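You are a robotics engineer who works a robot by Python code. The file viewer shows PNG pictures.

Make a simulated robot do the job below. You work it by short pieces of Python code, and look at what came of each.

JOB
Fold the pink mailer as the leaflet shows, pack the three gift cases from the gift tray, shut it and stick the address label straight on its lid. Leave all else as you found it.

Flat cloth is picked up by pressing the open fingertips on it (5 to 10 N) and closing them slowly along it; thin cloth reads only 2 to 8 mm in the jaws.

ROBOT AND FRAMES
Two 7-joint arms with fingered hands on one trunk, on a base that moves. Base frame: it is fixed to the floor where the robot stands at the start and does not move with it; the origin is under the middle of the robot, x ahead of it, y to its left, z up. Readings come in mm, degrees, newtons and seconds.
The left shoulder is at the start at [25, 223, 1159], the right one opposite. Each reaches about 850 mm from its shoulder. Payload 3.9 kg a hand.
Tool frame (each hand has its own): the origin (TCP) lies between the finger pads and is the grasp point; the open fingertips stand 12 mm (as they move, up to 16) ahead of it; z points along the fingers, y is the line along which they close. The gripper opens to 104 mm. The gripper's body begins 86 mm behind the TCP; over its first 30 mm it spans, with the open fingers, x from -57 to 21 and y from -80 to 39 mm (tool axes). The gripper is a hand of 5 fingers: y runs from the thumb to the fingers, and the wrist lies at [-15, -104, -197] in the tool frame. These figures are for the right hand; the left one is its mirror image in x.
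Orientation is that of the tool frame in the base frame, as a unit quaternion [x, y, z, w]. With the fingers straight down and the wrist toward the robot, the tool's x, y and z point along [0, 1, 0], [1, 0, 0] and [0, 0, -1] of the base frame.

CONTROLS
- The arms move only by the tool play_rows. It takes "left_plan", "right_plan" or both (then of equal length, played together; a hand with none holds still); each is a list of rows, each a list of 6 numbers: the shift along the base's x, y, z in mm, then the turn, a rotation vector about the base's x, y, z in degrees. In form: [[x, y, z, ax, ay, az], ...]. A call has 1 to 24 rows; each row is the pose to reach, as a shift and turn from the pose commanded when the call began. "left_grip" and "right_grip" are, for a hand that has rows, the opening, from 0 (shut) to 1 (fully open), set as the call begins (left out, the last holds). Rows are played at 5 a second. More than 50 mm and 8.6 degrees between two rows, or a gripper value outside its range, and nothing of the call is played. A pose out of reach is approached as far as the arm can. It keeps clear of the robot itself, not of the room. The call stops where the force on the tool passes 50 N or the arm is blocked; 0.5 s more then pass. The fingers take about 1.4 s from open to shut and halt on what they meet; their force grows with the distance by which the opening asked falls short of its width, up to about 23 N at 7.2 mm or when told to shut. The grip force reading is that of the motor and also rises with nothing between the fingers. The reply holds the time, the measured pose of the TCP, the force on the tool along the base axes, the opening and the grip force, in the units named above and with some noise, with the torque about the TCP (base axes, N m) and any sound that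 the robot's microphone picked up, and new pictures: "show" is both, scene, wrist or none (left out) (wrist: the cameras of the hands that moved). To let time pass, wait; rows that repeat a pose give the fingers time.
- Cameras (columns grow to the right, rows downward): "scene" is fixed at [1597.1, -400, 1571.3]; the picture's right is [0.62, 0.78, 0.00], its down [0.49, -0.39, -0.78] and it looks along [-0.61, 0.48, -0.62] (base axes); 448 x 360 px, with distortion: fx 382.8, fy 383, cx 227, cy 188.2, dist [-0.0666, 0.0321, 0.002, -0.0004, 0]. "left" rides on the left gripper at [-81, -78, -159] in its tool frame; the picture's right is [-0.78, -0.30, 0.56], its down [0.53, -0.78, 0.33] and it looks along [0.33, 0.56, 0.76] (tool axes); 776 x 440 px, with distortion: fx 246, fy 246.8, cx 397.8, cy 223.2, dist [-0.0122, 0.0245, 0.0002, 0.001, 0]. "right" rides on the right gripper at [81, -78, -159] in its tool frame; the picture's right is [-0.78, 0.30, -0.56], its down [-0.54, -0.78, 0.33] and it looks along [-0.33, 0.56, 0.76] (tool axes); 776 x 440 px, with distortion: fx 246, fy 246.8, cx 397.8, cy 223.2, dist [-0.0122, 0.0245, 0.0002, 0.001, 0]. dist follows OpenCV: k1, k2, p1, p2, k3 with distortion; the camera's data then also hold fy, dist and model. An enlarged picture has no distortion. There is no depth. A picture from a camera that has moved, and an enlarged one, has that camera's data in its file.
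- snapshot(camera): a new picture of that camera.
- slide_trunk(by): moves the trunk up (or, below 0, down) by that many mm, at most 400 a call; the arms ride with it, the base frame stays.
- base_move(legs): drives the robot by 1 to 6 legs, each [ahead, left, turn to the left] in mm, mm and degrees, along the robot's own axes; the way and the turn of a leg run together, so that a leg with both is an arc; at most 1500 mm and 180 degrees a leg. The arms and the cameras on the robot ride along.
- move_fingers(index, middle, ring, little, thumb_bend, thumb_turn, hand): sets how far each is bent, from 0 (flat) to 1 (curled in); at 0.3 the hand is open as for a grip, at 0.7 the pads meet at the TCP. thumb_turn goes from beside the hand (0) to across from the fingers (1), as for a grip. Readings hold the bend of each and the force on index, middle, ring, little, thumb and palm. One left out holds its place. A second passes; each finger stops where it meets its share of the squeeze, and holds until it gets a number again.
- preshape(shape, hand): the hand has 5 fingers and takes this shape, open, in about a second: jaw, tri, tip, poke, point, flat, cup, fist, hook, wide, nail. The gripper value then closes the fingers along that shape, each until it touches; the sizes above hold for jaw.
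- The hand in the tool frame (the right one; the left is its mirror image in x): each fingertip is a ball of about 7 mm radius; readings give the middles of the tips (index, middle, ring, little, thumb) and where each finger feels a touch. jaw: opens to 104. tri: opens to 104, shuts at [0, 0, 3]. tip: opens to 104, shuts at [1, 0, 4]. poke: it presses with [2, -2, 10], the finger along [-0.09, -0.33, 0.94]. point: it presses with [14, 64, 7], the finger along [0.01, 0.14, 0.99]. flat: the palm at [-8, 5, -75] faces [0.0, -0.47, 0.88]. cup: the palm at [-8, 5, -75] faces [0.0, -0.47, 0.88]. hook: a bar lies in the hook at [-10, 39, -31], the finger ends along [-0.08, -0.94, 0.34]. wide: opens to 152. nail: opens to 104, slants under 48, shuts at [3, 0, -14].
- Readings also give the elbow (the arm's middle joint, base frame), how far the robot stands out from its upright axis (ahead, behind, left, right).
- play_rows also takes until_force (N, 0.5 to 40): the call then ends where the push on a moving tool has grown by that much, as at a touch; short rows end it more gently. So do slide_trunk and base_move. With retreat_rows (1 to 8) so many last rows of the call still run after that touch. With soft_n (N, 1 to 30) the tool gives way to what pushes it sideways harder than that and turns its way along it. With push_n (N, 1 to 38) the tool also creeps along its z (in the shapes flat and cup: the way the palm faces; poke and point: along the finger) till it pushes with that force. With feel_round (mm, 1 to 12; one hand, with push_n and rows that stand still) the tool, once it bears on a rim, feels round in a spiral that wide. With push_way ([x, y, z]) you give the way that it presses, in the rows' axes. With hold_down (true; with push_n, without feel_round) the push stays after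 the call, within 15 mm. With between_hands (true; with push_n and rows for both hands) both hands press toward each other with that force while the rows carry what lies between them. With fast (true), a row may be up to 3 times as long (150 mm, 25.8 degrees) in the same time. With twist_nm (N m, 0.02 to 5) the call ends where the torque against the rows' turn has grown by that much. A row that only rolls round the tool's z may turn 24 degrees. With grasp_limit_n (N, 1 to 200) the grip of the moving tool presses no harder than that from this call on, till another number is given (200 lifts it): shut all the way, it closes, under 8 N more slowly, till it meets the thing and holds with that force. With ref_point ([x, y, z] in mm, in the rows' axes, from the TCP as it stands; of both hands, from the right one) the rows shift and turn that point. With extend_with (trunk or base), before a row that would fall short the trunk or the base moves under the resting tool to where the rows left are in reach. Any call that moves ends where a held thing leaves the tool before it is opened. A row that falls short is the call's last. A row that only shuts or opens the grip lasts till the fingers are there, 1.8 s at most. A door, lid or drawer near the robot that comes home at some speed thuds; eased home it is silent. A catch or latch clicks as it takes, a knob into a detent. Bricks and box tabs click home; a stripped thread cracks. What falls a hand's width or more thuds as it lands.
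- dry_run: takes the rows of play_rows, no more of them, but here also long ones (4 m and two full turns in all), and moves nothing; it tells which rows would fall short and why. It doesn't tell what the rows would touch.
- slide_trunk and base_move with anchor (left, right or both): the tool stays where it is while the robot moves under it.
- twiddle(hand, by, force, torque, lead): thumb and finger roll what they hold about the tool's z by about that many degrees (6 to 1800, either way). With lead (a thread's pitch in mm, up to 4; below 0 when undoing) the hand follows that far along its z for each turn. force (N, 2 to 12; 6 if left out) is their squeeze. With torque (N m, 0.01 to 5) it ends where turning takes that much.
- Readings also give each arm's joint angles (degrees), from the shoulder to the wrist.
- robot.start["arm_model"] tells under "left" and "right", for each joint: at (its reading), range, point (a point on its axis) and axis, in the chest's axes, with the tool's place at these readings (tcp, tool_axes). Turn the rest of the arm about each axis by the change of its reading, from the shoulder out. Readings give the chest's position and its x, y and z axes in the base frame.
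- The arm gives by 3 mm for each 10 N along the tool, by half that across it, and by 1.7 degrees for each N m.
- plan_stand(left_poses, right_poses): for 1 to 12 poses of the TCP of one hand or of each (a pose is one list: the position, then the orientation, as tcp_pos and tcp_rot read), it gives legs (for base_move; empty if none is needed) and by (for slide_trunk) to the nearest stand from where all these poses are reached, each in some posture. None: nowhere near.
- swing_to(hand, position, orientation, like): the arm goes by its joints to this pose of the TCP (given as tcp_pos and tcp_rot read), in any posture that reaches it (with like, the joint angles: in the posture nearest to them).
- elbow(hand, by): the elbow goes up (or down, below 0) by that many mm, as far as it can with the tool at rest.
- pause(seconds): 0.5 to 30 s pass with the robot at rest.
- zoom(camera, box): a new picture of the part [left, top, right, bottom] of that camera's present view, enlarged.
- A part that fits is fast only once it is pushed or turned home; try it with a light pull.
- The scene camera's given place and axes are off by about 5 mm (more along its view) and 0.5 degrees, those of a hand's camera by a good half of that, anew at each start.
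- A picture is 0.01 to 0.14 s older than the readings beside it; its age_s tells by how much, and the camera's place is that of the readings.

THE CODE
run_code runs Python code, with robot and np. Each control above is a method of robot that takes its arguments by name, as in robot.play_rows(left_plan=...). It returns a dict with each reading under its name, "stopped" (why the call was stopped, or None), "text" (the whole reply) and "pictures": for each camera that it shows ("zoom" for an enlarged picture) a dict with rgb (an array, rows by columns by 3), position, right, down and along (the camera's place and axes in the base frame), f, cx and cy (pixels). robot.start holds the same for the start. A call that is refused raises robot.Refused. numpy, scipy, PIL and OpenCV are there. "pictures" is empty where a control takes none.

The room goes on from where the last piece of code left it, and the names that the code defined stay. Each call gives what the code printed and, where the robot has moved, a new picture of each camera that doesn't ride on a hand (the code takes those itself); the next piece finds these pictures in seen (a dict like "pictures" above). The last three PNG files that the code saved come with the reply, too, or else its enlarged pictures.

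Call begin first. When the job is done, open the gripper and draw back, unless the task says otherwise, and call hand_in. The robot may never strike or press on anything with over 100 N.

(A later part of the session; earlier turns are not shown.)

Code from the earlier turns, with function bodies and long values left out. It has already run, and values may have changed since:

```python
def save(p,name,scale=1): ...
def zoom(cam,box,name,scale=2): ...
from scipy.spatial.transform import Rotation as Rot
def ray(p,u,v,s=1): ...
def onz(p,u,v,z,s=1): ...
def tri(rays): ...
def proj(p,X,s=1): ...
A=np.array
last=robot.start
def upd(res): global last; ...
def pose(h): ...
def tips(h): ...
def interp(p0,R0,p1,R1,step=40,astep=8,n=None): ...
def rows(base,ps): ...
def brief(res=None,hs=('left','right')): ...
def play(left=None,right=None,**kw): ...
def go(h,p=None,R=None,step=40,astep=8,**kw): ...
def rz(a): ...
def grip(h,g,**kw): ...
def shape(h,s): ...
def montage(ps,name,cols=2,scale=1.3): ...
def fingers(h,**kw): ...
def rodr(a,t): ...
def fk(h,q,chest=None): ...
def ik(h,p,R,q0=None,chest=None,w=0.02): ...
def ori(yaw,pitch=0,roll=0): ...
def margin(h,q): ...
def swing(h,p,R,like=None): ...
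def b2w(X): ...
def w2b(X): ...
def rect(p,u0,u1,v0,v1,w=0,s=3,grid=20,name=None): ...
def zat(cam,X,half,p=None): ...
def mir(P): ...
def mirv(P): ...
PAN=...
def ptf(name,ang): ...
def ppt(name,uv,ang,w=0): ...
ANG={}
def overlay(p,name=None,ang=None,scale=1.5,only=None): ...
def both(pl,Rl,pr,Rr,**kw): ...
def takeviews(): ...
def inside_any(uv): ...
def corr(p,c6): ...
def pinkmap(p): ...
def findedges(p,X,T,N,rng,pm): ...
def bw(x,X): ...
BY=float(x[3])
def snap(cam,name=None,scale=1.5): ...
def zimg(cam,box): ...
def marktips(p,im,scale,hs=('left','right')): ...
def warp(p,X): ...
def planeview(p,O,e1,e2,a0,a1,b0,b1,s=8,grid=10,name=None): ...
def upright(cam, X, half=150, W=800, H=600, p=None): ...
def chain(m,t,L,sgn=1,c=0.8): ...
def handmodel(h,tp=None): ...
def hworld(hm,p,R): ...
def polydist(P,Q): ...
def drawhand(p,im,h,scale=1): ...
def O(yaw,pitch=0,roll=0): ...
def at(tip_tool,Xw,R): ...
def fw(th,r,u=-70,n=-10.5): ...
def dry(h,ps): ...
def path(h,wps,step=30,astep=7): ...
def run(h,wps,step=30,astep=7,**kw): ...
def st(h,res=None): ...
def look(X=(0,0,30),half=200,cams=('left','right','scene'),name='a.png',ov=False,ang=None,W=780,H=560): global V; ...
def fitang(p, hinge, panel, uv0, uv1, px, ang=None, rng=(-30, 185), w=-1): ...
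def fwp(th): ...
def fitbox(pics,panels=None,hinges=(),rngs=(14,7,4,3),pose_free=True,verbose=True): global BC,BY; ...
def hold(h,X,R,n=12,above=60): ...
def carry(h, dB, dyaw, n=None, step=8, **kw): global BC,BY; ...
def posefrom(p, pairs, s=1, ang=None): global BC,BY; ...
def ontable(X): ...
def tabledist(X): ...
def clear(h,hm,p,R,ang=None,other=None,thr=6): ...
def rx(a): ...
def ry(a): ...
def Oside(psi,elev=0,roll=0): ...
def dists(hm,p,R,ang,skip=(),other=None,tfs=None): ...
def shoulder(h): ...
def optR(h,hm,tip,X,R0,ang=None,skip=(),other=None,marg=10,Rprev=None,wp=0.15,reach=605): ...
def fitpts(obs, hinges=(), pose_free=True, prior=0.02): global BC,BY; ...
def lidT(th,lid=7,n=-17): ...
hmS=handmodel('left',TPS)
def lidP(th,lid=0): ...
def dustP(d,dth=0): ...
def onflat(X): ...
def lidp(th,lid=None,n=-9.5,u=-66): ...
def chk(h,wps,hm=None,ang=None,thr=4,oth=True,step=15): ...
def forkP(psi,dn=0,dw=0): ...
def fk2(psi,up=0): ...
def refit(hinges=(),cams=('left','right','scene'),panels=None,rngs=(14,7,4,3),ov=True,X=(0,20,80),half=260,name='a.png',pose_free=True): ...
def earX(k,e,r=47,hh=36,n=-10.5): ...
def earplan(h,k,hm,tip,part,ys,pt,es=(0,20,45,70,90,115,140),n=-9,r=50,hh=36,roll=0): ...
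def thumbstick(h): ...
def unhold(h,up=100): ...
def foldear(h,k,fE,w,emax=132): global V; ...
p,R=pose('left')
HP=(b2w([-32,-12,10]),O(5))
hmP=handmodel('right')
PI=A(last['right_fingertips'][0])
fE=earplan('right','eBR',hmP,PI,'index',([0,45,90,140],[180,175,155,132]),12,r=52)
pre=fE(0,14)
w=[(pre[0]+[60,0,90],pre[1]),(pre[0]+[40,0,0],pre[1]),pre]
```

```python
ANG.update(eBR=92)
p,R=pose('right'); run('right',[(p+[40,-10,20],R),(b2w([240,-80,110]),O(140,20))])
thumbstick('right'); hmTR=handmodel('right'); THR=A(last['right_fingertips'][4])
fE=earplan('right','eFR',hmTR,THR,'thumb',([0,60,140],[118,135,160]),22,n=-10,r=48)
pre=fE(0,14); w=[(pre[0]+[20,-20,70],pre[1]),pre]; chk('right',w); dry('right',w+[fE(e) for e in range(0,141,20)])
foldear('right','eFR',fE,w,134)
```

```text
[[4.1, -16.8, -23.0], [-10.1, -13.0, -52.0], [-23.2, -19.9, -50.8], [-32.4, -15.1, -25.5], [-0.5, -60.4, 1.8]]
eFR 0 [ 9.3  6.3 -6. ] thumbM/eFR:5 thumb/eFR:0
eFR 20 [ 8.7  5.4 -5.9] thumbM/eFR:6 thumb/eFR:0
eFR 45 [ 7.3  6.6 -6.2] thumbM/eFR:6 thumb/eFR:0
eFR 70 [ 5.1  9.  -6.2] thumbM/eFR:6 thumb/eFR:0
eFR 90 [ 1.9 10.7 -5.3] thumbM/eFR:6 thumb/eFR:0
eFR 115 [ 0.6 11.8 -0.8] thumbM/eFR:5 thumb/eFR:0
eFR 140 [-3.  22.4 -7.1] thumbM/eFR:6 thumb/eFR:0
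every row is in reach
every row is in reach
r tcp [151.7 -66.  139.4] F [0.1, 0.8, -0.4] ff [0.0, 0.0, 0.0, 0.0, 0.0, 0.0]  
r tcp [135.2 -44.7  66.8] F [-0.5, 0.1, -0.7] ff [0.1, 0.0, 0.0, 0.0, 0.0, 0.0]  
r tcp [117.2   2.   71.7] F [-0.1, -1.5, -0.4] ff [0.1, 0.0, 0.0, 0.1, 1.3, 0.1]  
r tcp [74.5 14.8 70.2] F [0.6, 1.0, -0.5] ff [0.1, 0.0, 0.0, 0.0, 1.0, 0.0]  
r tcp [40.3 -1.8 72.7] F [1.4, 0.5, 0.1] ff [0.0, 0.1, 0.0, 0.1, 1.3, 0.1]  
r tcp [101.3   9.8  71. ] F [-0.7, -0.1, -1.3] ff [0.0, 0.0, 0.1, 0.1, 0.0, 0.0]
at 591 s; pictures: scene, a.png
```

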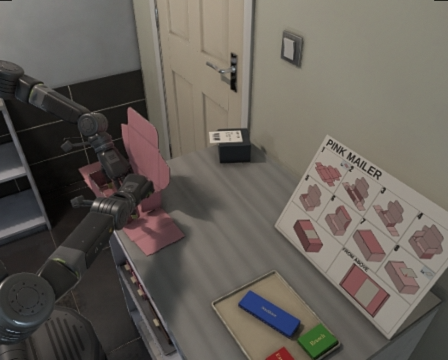

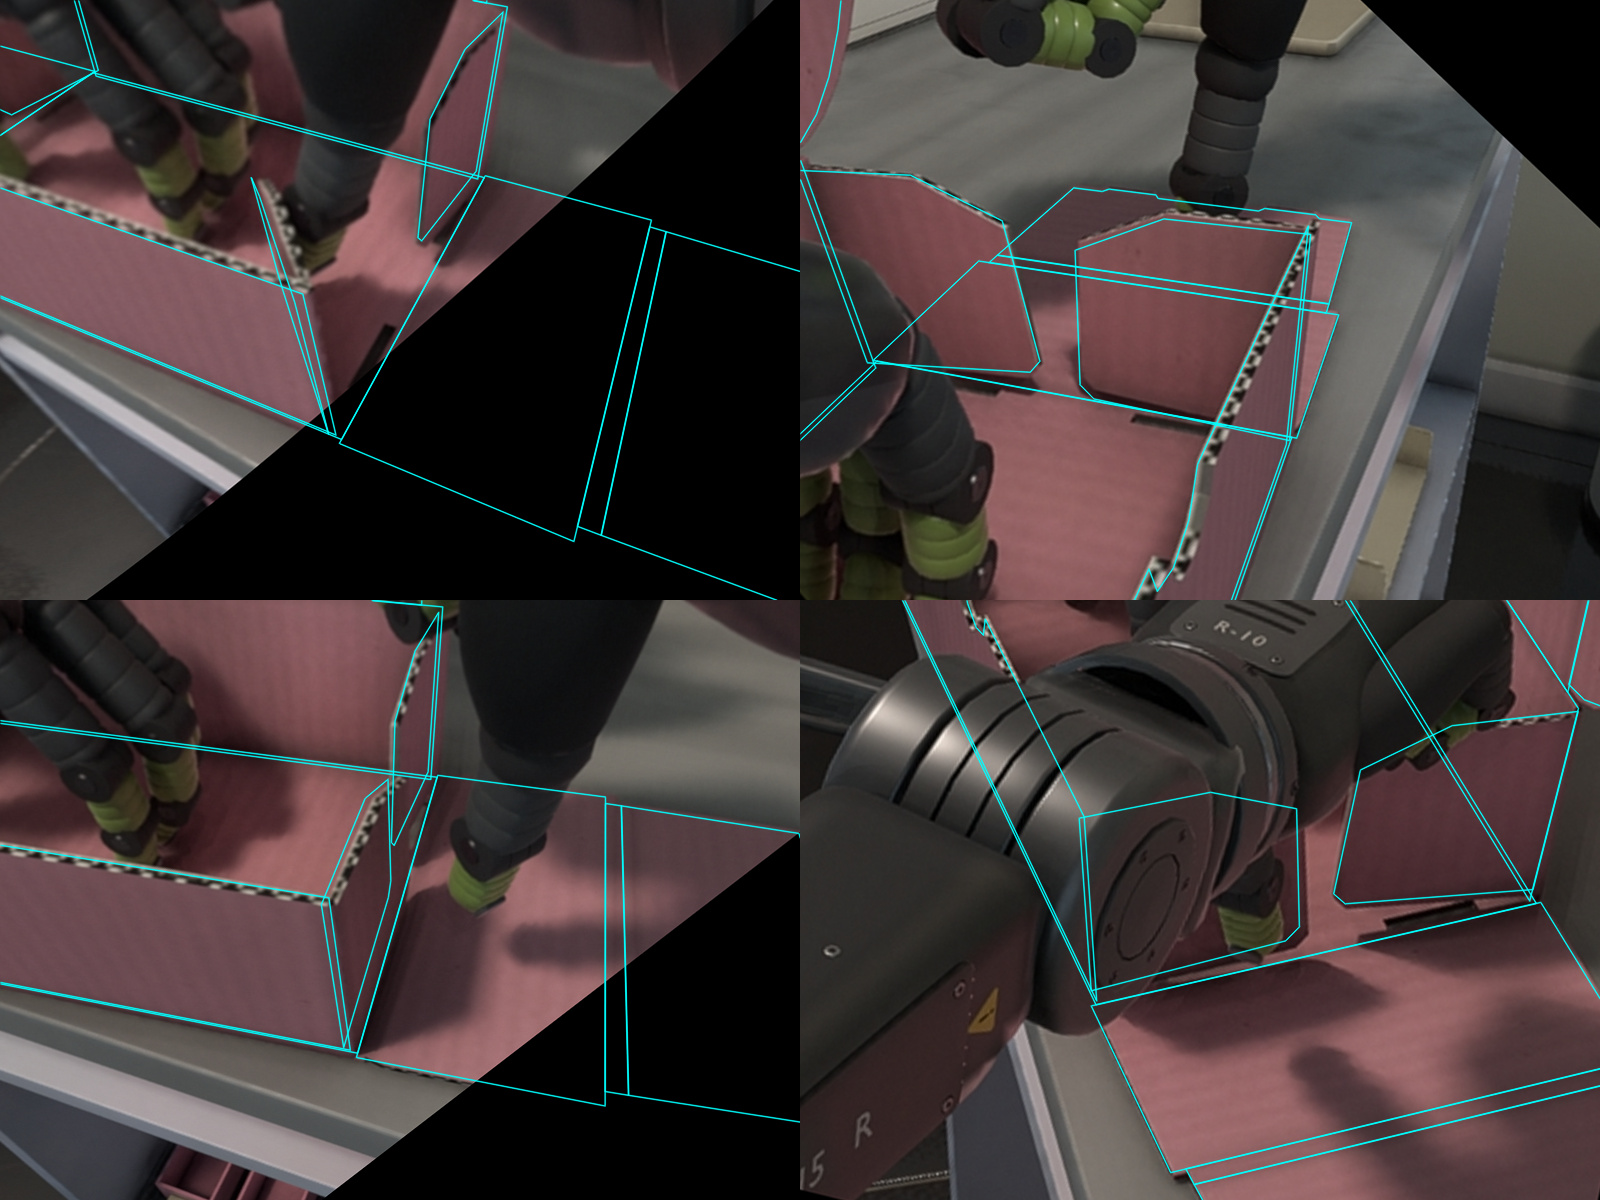

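```python
ANG.update(eFR=87)
p,R=pose('right'); run('right',[(p+[30,0,70],R),(b2w([250,-40,170]),O(170,5))]); shape('right','jaw'); upd(robot.pause(seconds=1)); grip('right',0.45)
unhold('left',120); run('left',[(b2w([-250,-40,180]),O(10,5))]); upd(robot.pause(seconds=0.5))
NOF=[k for k in PAN if k not in('front','eFL','eFR','eBL','eBR')]
refit(('back','lid','dL','dR'),panels=NOF,X=(0,0,50),half=200)
```

```text
fit [86, 73, 68] res 0.29 [681.  -85.9 793.6] -0.2 {'back': 84.3, 'lid': -1.2, 'dL': -2.8, 'dR': -0.1}
at 603 s; pictures: scene, a.png
```

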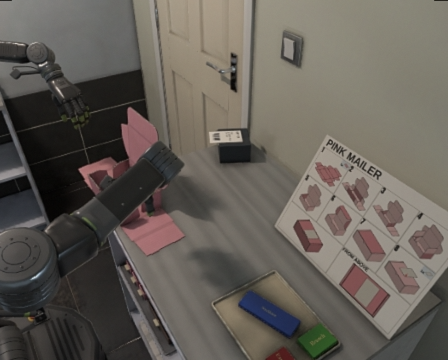

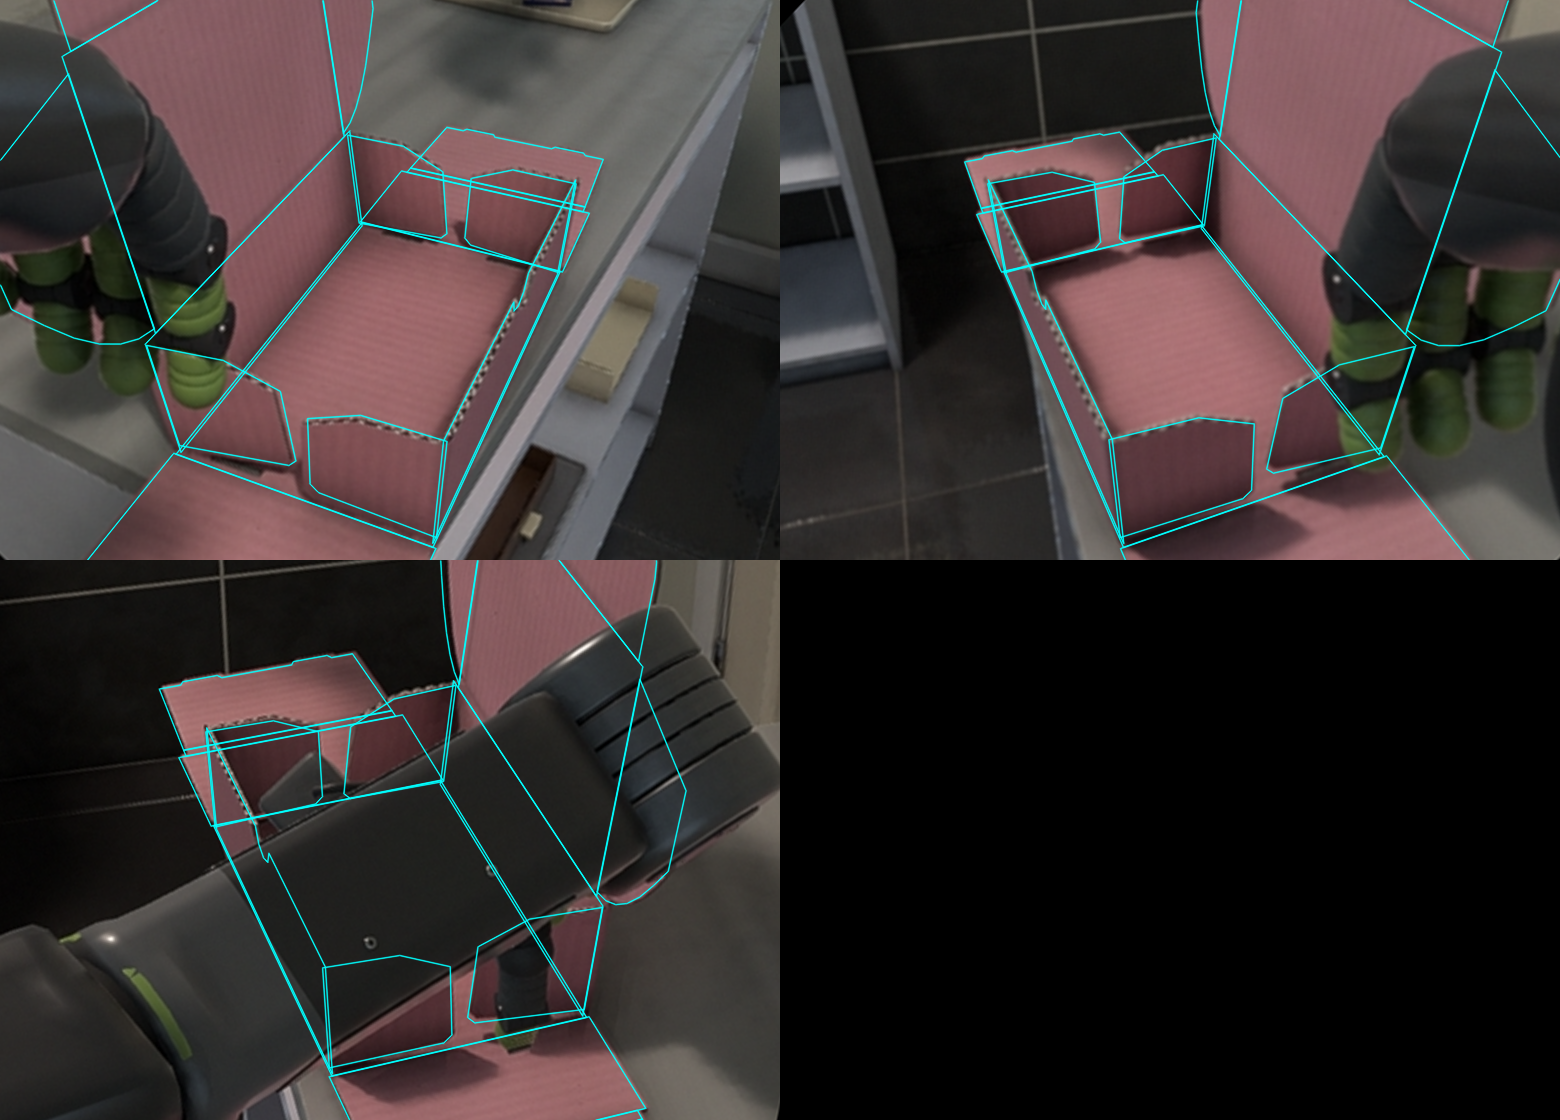

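```python
ANG['front']=87
grip('right',0.9); HP=(b2w([90,-12,9]),O(176)); w=[(HP[0]+[0,0,130],HP[1]),(HP[0]+[0,0,60],HP[1])]; chk('right',w+[HP]); run('right',w); hold('right',*HP,n=16); oth=(handmodel('right'),*pose('right'))
grip('left',0.35); R=rz(BY)*rx(24)*ori(0); G=earX('eBL',96,50,44,-1); print(w2b(G))
w=[(G+[0,-35,80],R),(G,R)]; chk('left',w); print(clear('left',hmS,G,R))
```

```text
19 / 20 [ 90. -12.   9.] index/base:-2 middle/base:-2 ring/base:1 thumb/oR:-2 index/table:0 middle/table:0 ring/table:3 thumb/table:0
every row is in reach
r tcp [ 88.1 -12.3   9.3] F [2.8, -3.9, 16.1] ff [0.0, 14.0, 0.0, 0.0, 2.4, 0.0]  
[-99.3  21.5  47.7]
every row is in reach
index/eBL:0 middle/eBL:1 ring/eBL:2 thumb/eBL:0
at 616 s; pictures: scene
```

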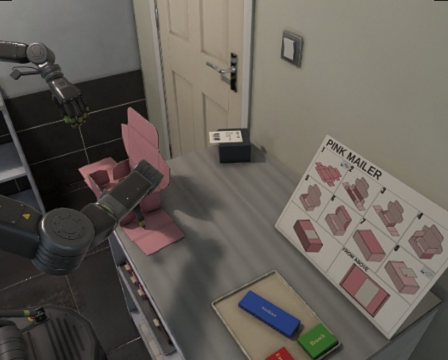

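```python
st('left',run('left',w[:1])); st('left',run('left',w[1:],step=12)); grip('left',0,grasp_limit_n=6); st('left')
def rigid(k,a0,a1,P):
    R0,t0=ptf(k,{**ANG,**a0}); R1,t1=ptf(k,{**ANG,**a1}); dR=R1@R0.T
    return b2w(dR@(w2b(P[0])-t0)+t1), rz(BY)*Rot.from_matrix(dR)*rz(-BY)*P[1]
P0=pose('left')
st('left',run('left',[rigid('eBL',{'eBL':95},{'eBL':80,'back':86},P0)],step=2,astep=2)); st('left',run('left',[rigid('eBL',{'eBL':95},{'eBL':80,'back':93},P0)],step=2,astep=2))
st('left',run('left',[rigid('eBL',{'eBL':95},{'eBL':82,'back':90},P0)],step=2,astep=2))
grip('left',0.4,grasp_limit_n=200); p,R=pose('left'); run('left',[(p+[0,-30,70],R),(b2w([-250,-40,170]),O(10,5))],step=15)
ANG.update(eBL=87,back=86); refit(('back','lid'),panels=NOF,X=(-90,0,50),half=130,cams=('left','right','scene'))
```

```text
l tcp [-98.  -15.1 127.9] F [0.2, -0.3, 0.3] ff [0.0, 0.1, 0.0, 0.1, 0.0, 0.0]  
l tcp [-99.3  24.1  47.6] F [-0.2, -0.1, 0.5] ff [0.0, 0.0, 0.0, 0.1, 0.0, 0.1]  
l tcp [-99.3  24.   47.8] F [0.8, -0.4, -0.8] ff [3.4, 0.2, 1.8, 0.0, 4.8, 0.1]  
l tcp [-112.5   20.7   46.8] F [0.6, 0.5, -0.1] ff [3.5, 0.2, 2.0, 0.0, 5.1, 0.1]  
l tcp [-111.7   19.2   43.9] F [-1.0, 3.2, 4.8] ff [12.2, 0.1, 1.9, 0.0, 6.8, 0.0]  
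l tcp [-110.6   19.2   43.5] F [0.9, 1.0, 5.4] ff [9.2, 0.2, 2.9, 0.1, 6.8, 0.0]  
fit [75, 13, 91] res 0.33 [679.8 -86.3 793.6] -0.01 {'back': 86.5, 'lid': 2.8}
at 634 s; pictures: scene, a.png
```

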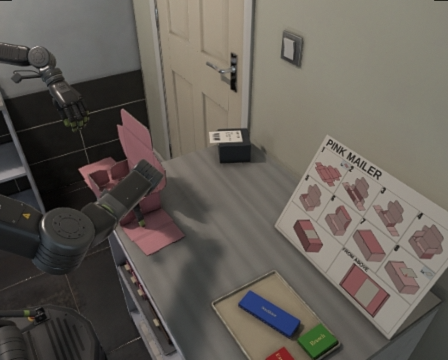

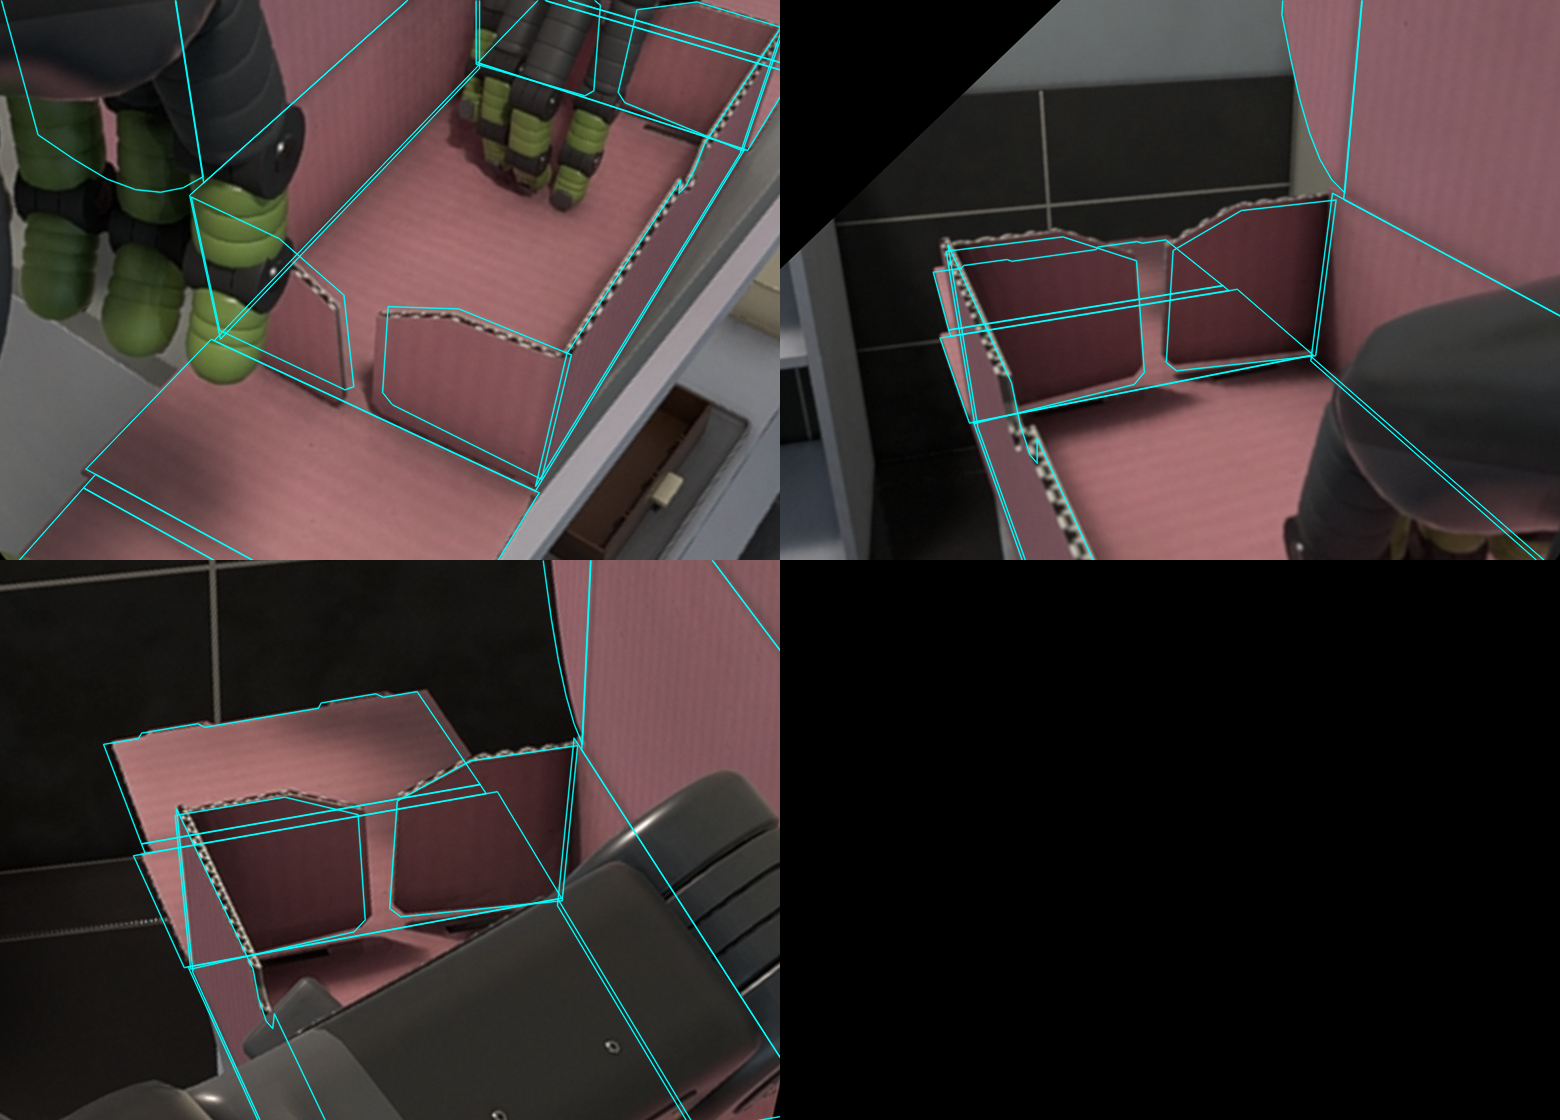

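```python
ANG.update(eBL=86,eFL=88,back=88,lid=1,front=88)
grip('left',1.0); upd(robot.pause(seconds=0.5)); hmL=handmodel('left'); TH=A(last['left_fingertips'][4]); oth=(handmodel('right'),*pose('right'))
def sang(S,th,phi): return {'o'+S:th,'b'+S:phi/2,'i'+S:phi/2}
def sideA(S,th,phi=16,n=-12):
    s=-1 if S=='L' else 1
    X=b2w(ppt('i'+S,(s*236,-11),{**ANG,**sang(S,th,phi*min(1,th/25))},n)); R=O(0 if S=='L' else 180,np.interp(th,[0,80],[66,55])); return at(TH,X,R),R
for th in (0,15,30,50,70,80):
    p,R=sideA('L',th); q,e=ik('left',p,R); print(th,w2b(p),np.round(q),round(e),clear('left',hmL,p,R,sang('L',th,16*min(1,th/25)),oth))
p,R=sideA('L',0,n=-24); w=[(p+[-45,0,90],R),(p+[-45,0,0],R),(p,R)]; chk('left',w); dry('left',w+[sideA('L',t) for t in range(0,81,10)])
def jawtips(h,op):
    y=op/2+7.5; T=A([[6,y,4],[-11,y,4],[-27.5,y+1,0],[-42.5,min(y+3,57),-12-7*op/104],[0,-y-0.5,3.]])
    if h=='left': T[:,0]*=-1
    return T
def sideB(S,th,phi,s_=52,wT=None,press=2.0,pitch=None,op=None):
    s=-1 if S=='L' else 1; an={**ANG,**sang(S,th,phi)}
    F=ppt('i'+S,(s*(183.6+s_),0),an,-9); F=A([-s*F[0],F[2]])
    if pitch is None:
        T=A([-108.5-8+press,wT]); d=F-T; D=np.linalg.norm(d); pitch=np.degrees(np.arctan2(d[1],d[0])); op=D-15.5
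    R=O(0 if S=='L' else 180,pitch); h='left' if S=='L' else 'right'
    return (at(jawtips(h,op)[1],b2w([-s*F[0],0,F[1]]),R),R),op,pitch
SB=[(45,0,dict(pitch=58,op=70)),(65,10,dict(pitch=58,op=70)),(88,20,dict(pitch=56,op=70)),(90,40,dict(pitch=54,op=70)),(90,58,dict(wT=48)),(90,75,dict(wT=48)),(90,92,dict(wT=48)),(90,110,dict(wT=46)),(90,128,dict(wT=41)),(90,145,dict(wT=35,s_=51)),(90,160,dict(wT=30,s_=49)),(90,172,dict(wT=26,s_=48)),(90,180,dict(wT=24,s_=47))]
for th,phi,kw in SB:
    P,op,pt=sideB('L',th,phi,**kw); q,e=ik('left',*P); print(th,phi,w2b(P[0]),round(op),round(pt),round(e),clear('left',handmodel('left',jawtips('left',op)),*P,sang('L',th,phi),oth,thr=4))
```

```text
0 [-213.4  -11.3   43.9] [  46.   23.  -52.    8.  157. -110. -126.] 8 thumbM/iL:-4 thumb/iL:-9
15 [-208.5  -11.3   86.1] [  41.   34.  -52.   36.  161.  -96. -118.] 0 thumbM/iL:0 thumb/iL:-3
30 [-190.7  -11.3  122. ] [  39.   40.  -51.   53.  161.  -85. -112.] 0 thumb/iL:2
50 [-157.9  -11.3  154. ] [  41.   44.  -54.   66.  161.  -74. -108.] 0 thumb/iL:2
70 [-115.7  -11.3  173.6] [  45.   45.  -59.   74.  161.  -64. -105.] 0 thumb/iL:2
80 [-92.4 -11.3 177.9] [  47.   44.  -61.   76.  160.  -60. -103.] 0 thumb/iL:2
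   21 / 22 [-213.4  -11.3   31.9] thumbM/iL:-1 thumb/iL:0
left hand would fall short: row 4, 5 (row 4: joint 6 at its end (1 is at the shoulder); short by 51.0 mm and 0.0 degrees; the last pose is in reach with the trunk moved by -100.0 mm; with extend_with the robot looks for a place from which the rows are in reach)
left hand would fall short: row 2, 3, 4 (row 2: joint 6 at its end (1 is at the shoulder); short by 51.0 mm and 0.0 degrees; another posture of the arm reaches the last pose; with extend_with the robot looks for a place from which the rows are in reach)
45 0 [-229.7  -11.    50. ] 70 58 0 indexM/iL:-3 index/iL:-2 middleM/iL:-6 middle/iL:-5 ringM/iL:0 ring/iL:-2 little/iL:2
65 10 [-186.3  -11.    82.4] 70 58 0 index/iL:0 middleM/iL:3 middle/iL:0 ring/iL:2
88 20 [-127.7  -11.    93.9] 70 56 0 index/iL:0 middle/iL:0 ring/iL:4
90 40 [-106.3  -11.    87.7] 70 54 0 index/iL:0 middle/iL:0
90 58 [-92.5 -11.   81.1] 63 51 0 thumb/eFL:0 thumb/oL:-1 index/iL:0 middle/iL:0
90 75 [-87.3 -11.   74.8] 60 39 0 thumb/eFL:0 thumb/oL:-1 index/iL:0 middle/iL:0
90 92 [-84.2 -11.   67.4] 56 26 0 thumb/eFL:-1 thumb/oL:-2 index/iL:0 middle/iL:0 ring/iL:4
90 110 [-83.4 -11.   58. ] 50 14 0 thumb/eFL:-1 thumbM/oL:4 thumb/oL:-2 thumbM/bL:4 thumb/bL:4 index/iL:0 middle/iL:0 ring/iL:4
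90 128 [-85.3 -11.   47.4] 43 5 0 thumb/eFL:-1 thumbM/oL:1 thumb/oL:-2 thumbM/bL:1 thumb/bL:2 index/iL:0 middle/iL:0 ring/iL:4
90 145 [-89.7 -11.   38.2] 33 -2 0 thumbM/eFL:2 thumb/eFL:-1 thumbM/oL:-1 thumb/oL:-2 thumbM/bL:1 thumb/bL:2 index/iL:0 middle/iL:0 ring/iL:3
90 160 [-95.1 -11.   32.3] 22 -5 0 thumbM/eFL:0 thumb/eFL:-1 thumbM/oL:-1 thumb/oL:-2 thumbM/bL:0 index/iL:0 middle/iL:0 ring/iL:3
90 172 [-99.9 -11.   28.4] 13 -7 0 thumbM/eFL:1 thumb/eFL:-1 thumbM/oL:0 thumb/oL:-2 thumbM/bL:2 index/iL:0 middle/iL:0 ring/iL:2
90 180 [-103.2  -11.    26.9] 6 -6 0 thumbM/eFL:2 thumb/eFL:-1 thumbM/oL:1 thumb/oL:-2 thumbM/bL:4 index/iL:0 middle/iL:0 ring/iL:1
at 636 s; pictures: scene
```

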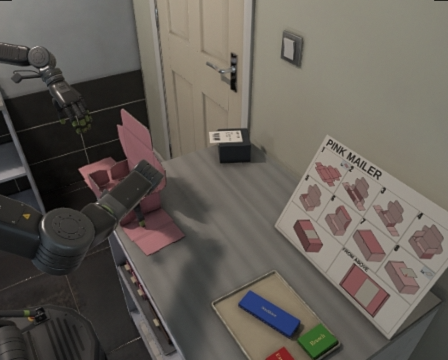

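```python
def yawS(S,y): return y if S=='L' else 180-y
def sideA(S,th,phi=16,n=-12):
    s=-1 if S=='L' else 1
    X=b2w(ppt('i'+S,(s*237,-8),{**ANG,**sang(S,th,phi*min(1,th/25))},n)); R=O(yawS(S,np.interp(th,[0,70],[32,10])),np.interp(th,[0,80],[56,50])); return at(TH,X,R),R
def sideB(S,th,phi,s_=52,wT=None,press=2.0,pitch=None,op=None,yaw=0,n=-9):
    s=-1 if S=='L' else 1; an={**ANG,**sang(S,th,phi)}
    F=ppt('i'+S,(s*(183.6+s_),0),an,n); F=A([-s*F[0],F[2]])
    if pitch is None:
        T=A([-108.5-8+press,wT]); d=F-T; D=np.linalg.norm(d); pitch=np.degrees(np.arctan2(d[1],d[0])); op=D-15.5
    R=O(yawS(S,yaw),pitch); h='left' if S=='L' else 'right'
    return (at(jawtips(h,op)[1],b2w([-s*F[0],0,F[1]]),R),R),op,pitch
SB=[(45,0,dict(pitch=58,op=70,yaw=14,n=-14)),(65,10,dict(pitch=56,op=70,yaw=12)),(88,20,dict(pitch=54,op=70,yaw=8)),(90,40,dict(pitch=52,op=68,yaw=4)),(90,58,dict(wT=48)),(90,75,dict(wT=48)),(90,92,dict(wT=48)),(90,110,dict(wT=46)),(90,128,dict(wT=40)),(90,145,dict(wT=32,s_=51)),(90,160,dict(wT=26,s_=49)),(90,172,dict(wT=23,s_=48)),(90,180,dict(wT=22,s_=47))]
for th in (0,30,50,70,80): print(th,clear('left',hmL,*sideA('L',th),sang('L',th,16*min(1,th/25)),oth))
p,R=sideA('L',0,n=-26); d=rz(32).apply([45,0,0]); w=[(p-d+[0,0,90],R),(p-d,R),(p,R)]; chk('left',w)
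dry('left',w+[sideA('L',t) for t in range(0,81,20)]+[sideB('L',a,b,**k)[0] for a,b,k in SB])
```

```text
0 thumbM/iL:-4 thumb/iL:-9
30 thumbM/iL:3 thumb/iL:0
50 thumb/iL:2
70 thumb/iL:2
80 thumb/iL:2
   20 / 22 [-219.3    2.7   25.2] thumbM/iL:-1 thumb/iL:0
   21 / 22 [-209.7    8.7   25.2] thumbM/iL:-6 thumb/iL:-4
every row is in reach
every row is in reach
at 636 s; pictures: scene
```

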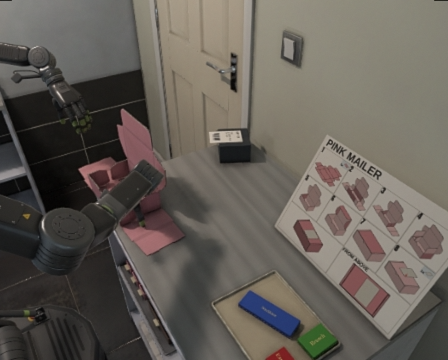

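```python
p,R=sideA('L',0,n=-34); w=[(p-d+[0,0,90],R),(p-d,R),(p,R)]
st('left',run('left',w[:2])); st('left',run('left',w[2:],step=10))
for t in (0,15,30,50): st('left',run('left',[sideA('L',max(t-8,0),n=-17),sideA('L',t,n=-14)],step=6))
look((-130,0,60),170,ov=True,ang={**ANG,**sang('L',50,16)})
```

```text
l tcp [-247.   -14.2   17. ] F [0.0, -0.3, 0.3] ff [0.0, 0.0, 0.1, 0.0, 0.0, 0.1]  
l tcp [-213.6    7.5   17.5] F [-4.4, -2.5, 0.4] ff [0.1, 0.0, 0.1, 0.0, 4.0, 0.1]  
l tcp [-205.5   11.    37.5] F [-0.6, 0.0, -1.1] ff [0.1, 0.1, 0.1, 0.0, 1.1, 0.0]  
l tcp [-205.5    6.1   80. ] F [-0.1, -0.6, -1.0] ff [0.1, 0.0, 0.0, 0.1, 0.6, 0.0]  
l tcp [-189.6    4.5  116.5] F [-0.8, -0.3, -0.6] ff [0.1, 0.0, 0.1, 0.1, 1.1, 0.0]  
l tcp [-154.1    2.   151. ] F [-0.7, 0.8, -0.6] ff [0.1, 0.0, 0.0, 0.0, 0.8, 0.1]
at 651 s; pictures: scene, a.png
```

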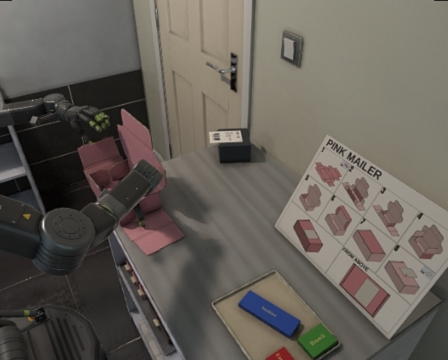

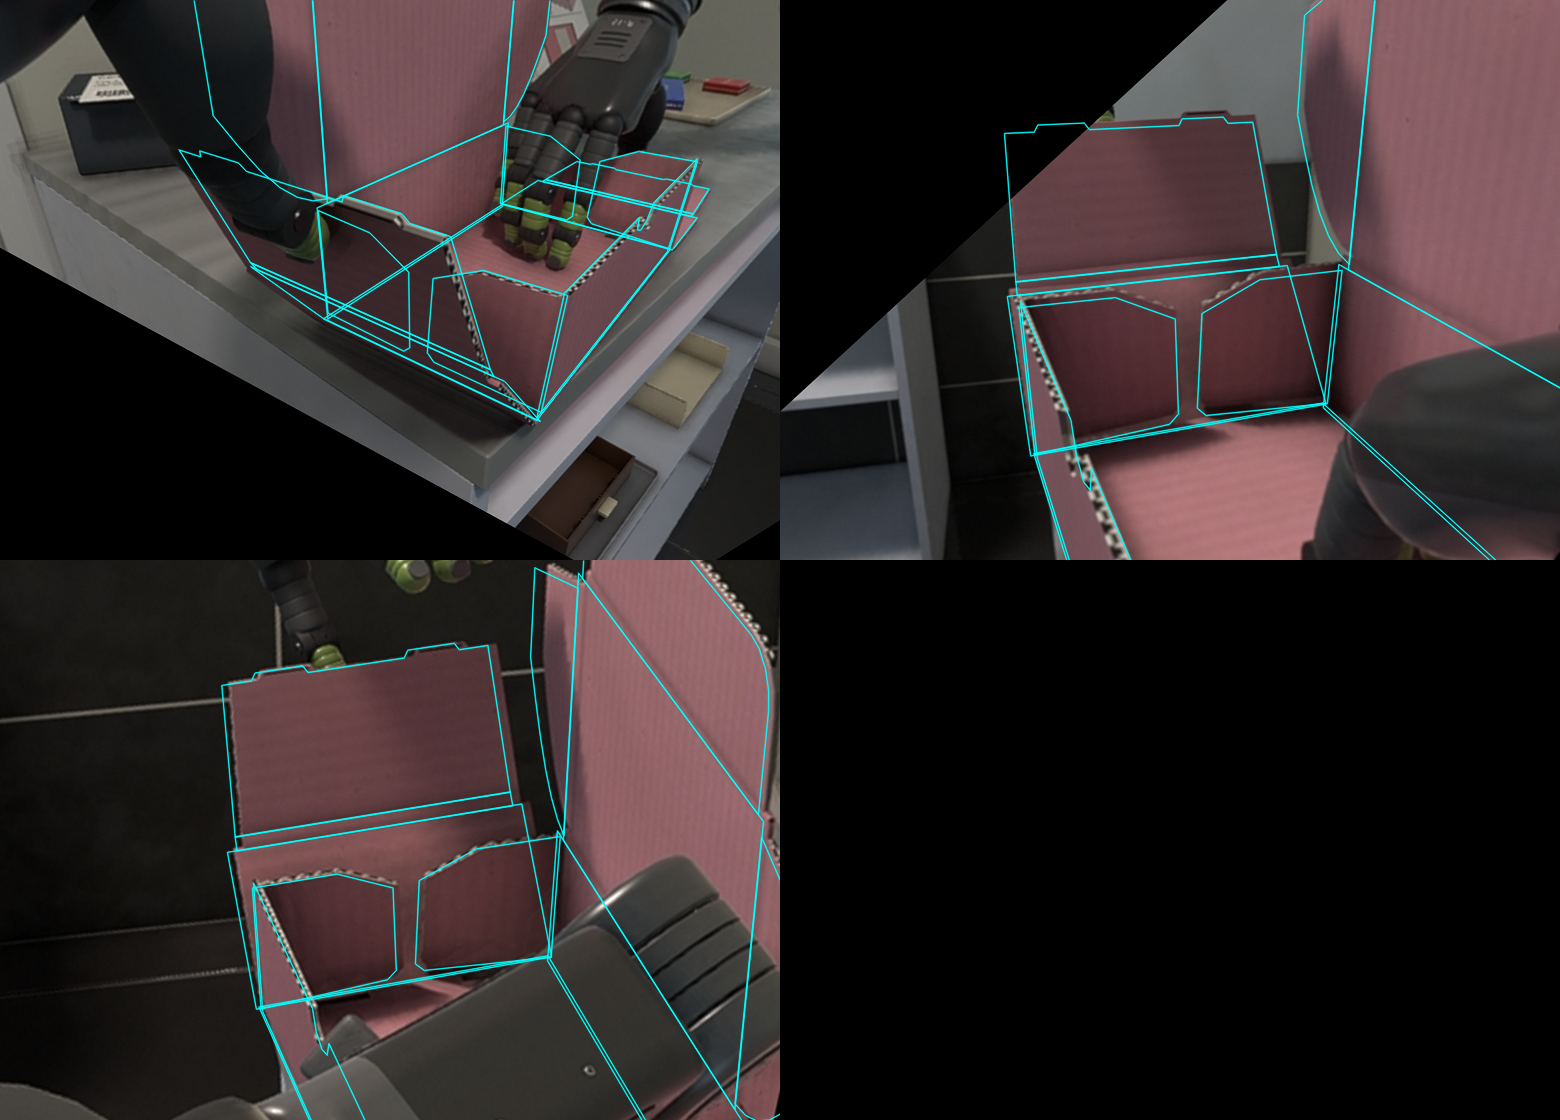

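```python
for t in (62,74,86): st('left',run('left',[sideA('L',t-6,n=-11),sideA('L',t,n=-11)],step=5))
look((-110,0,80),170,ov=True,ang={**ANG,**sang('L',86,16)})
```

```text
l tcp [-128.2   -0.4  165.1] F [-0.8, 0.2, 0.1] ff [0.0, 0.0, 0.0, 0.0, 0.7, 0.1]  
l tcp [-100.8   -3.4  173.2] F [-0.9, 1.3, -0.3] ff [0.1, 0.0, 0.0, 0.1, 0.7, 0.0]  
l tcp [-73.9  -0.8 178.1] F [-1.0, -0.7, 0.5] ff [0.0, 0.0, 0.1, 0.1, 0.6, 0.0]
at 661 s; pictures: scene, a.png
```

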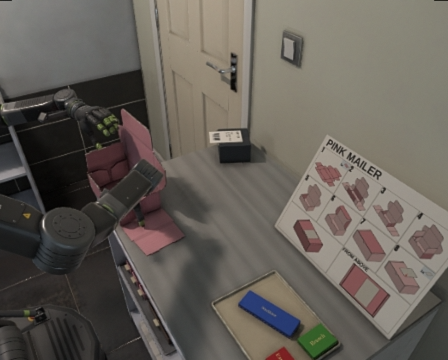

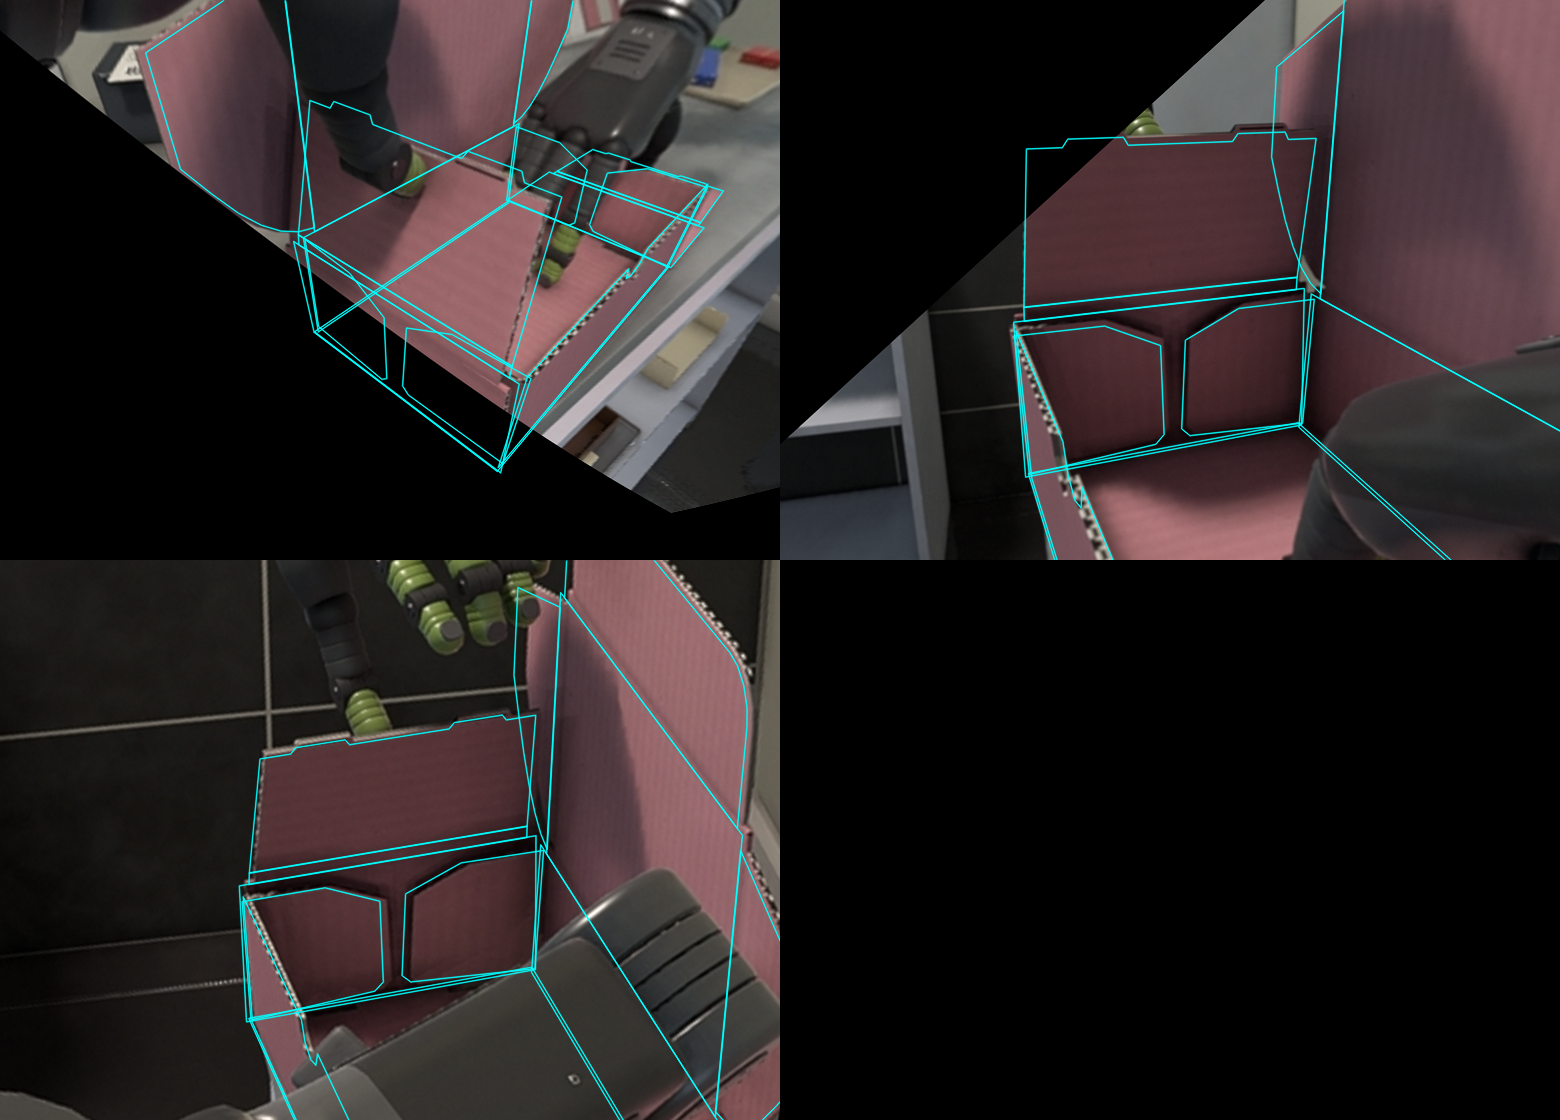

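```python
st('left',run('left',[sideA('L',t,n=-14) for t in (76,66,56,46,38)],step=8))
p,R=pose('left'); st('left',run('left',[(p+[-110,-8,-15],O(14,56))],step=20,left_grip=70/104))
ANG.update(sang('L',50,4)); look((-130,0,70),170,ov=True)
```

```text
l tcp [-175.2    4.1  130.1] F [0.3, -0.1, 0.2] ff [0.0, 0.1, 0.0, 0.0, 0.0, 0.0]  
l tcp [-287.    -5.1  115.5] F [0.1, 0.2, -0.2] ff [0.1, 0.0, 0.2, 0.0, 0.0, 0.0]
at 668 s; pictures: scene, a.png
```

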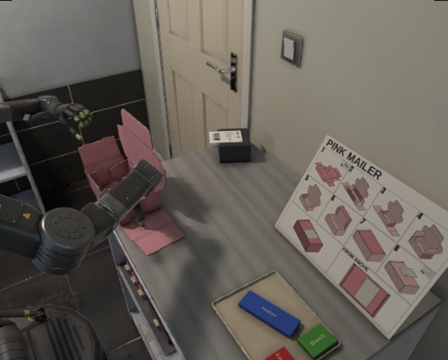

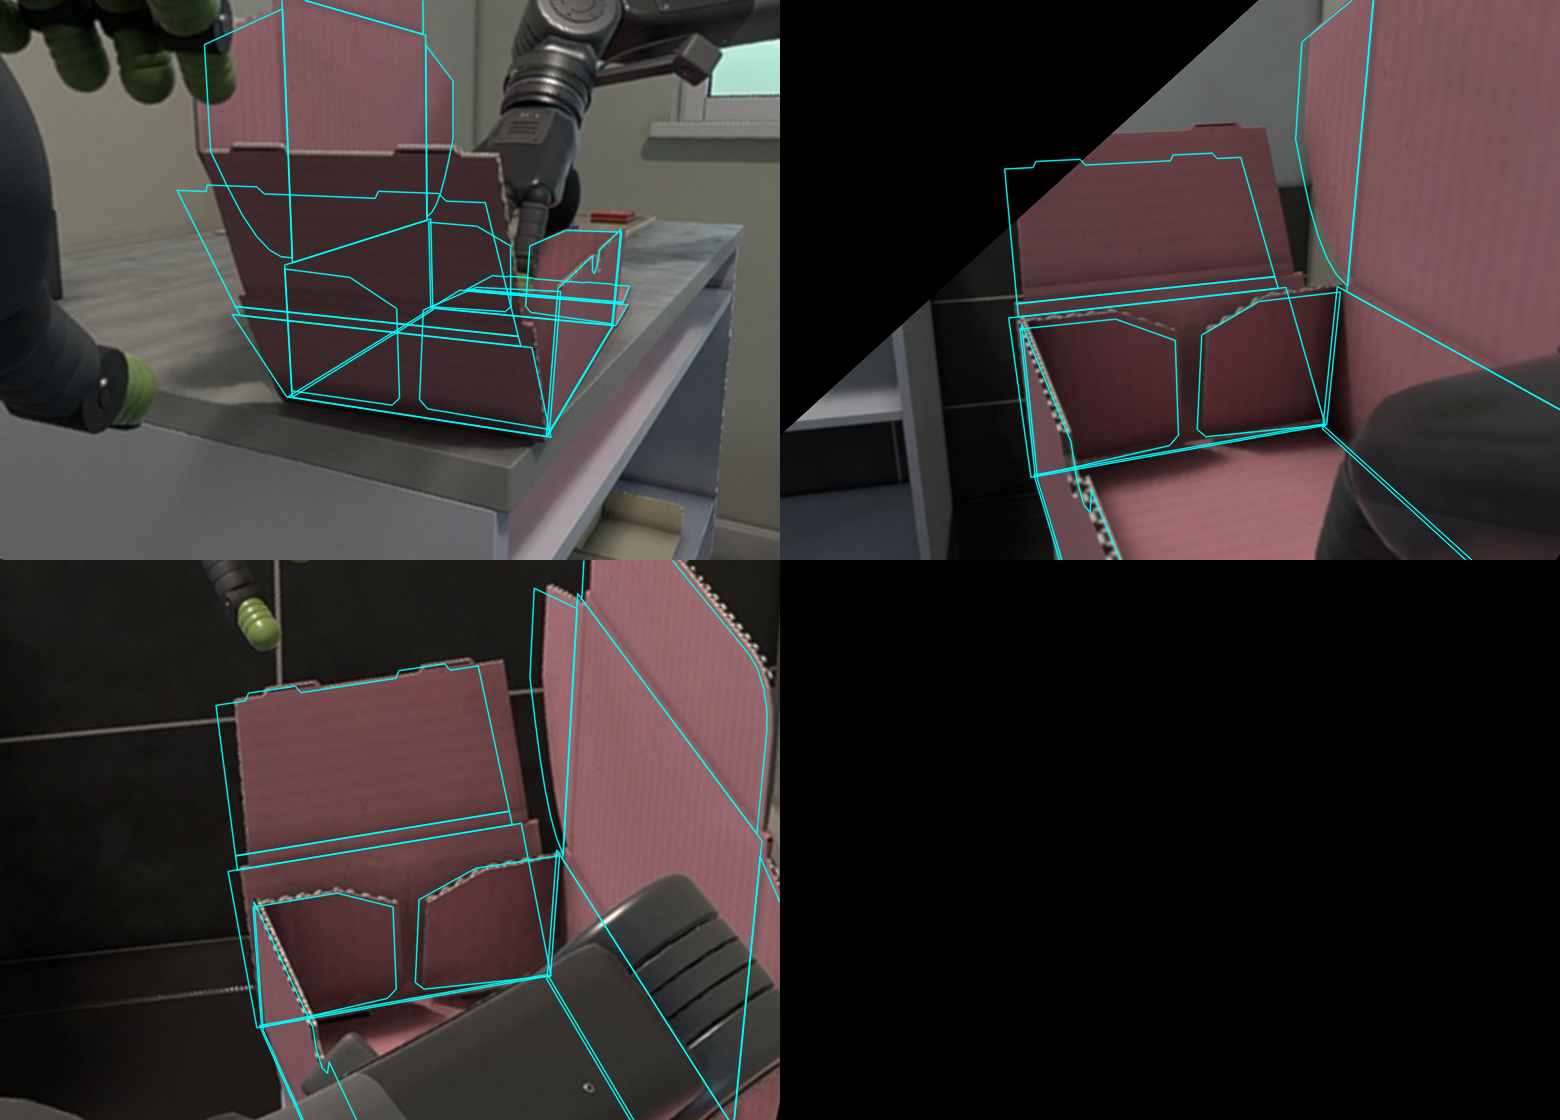

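```python
ANG.update(sang('L',58,3))
fitpts([(V['left'],(499,154),'iL',(-250.5,-60.8)),(V['left'],(201,152),'iL',(-250.5,60.8)),(V['left'],(549,428),'base',(-107.5,-66.6)),(V['scene'],(503,100),'iL',(-250.5,60.8)),(V['scene'],(234,138),'iL',(-250.5,-60.8)),(V['scene'],(538,260),'oL',(-177.3,68)),(V['scene'],(257,342),'front',(-105,-134.7)),(V['scene'],(560,291),'back',(-105,135.5)),(V['right'],(1266-780,128),'iL',(-250.5,60.8)),(V['left'],(533,325),'oL',(-177.3,-68))],('oL','iL'))
P=sideB('L',58,3,pitch=57,op=70,yaw=13,n=-35)[0]; P2=sideB('L',58,3,pitch=57,op=70,yaw=13,n=-10)[0]; chk('left',[P,P2])
st('left',run('left',[P],step=15)); st('left',run('left',[P2],step=6))
def stepB(S,th,phi,**kw):
    h='left' if S=='L' else 'right'; P,op,pt=sideB(S,th,phi,**kw)
    res=run(h,[P],step=4,astep=3,**{h+'_grip':float(np.clip(op/104,0,1))}); print(th,phi,round(op),last[h+'_opening'],end=' '); st(h,res); return res
stepB('L',72,12,pitch=56,op=70,yaw=11); stepB('L',88,20,pitch=54,op=70,yaw=8); stepB('L',90,40,pitch=52,op=68,yaw=4); stepB('L',90,58,wT=48)
look((-90,0,70),150,ov=True,ang={**ANG,**sang('L',90,58)})
```

```text
res [0.9 2.2 4.5 1.3 1.2 1.7 0.8 0.8 2.8 1.3] [680.3 -85.3 793.6] -0.6 {'oL': 60.7, 'iL': 2.6}
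every row is in reach
l tcp [-225.7  -16.7   59.6] F [-0.4, -0.8, -0.1] ff [0.1, 0.0, 0.0, 0.0, 0.0, 0.1]  
l tcp [-204.3  -17.5   70.7] F [0.5, 0.1, 0.5] ff [0.1, 0.0, 0.0, 0.0, 0.0, 0.0]  
72 12 70 68.6 l tcp [-169.   -14.9   89.7] F [0.2, -0.1, -0.9] ff [0.3, 0.1, 0.0, 0.1, 0.1, 0.0]  
88 20 70 71.3 l tcp [-126.5  -14.1   95.6] F [-2.4, 0.6, 0.4] ff [1.2, 0.0, 0.0, 0.1, 0.1, 0.1]  
90 40 68 67.7 l tcp [-106.1  -13.    88.5] F [-1.5, 0.7, 0.6] ff [1.9, 0.1, 0.1, 0.1, 0.0, 0.0]  
90 58 63 62.9 l tcp [-92.4 -11.8  82.5] F [-2.9, -1.0, 1.2] ff [0.0, 2.0, 0.0, 0.0, 1.3, 0.1]
at 680 s; pictures: scene, a.png
```

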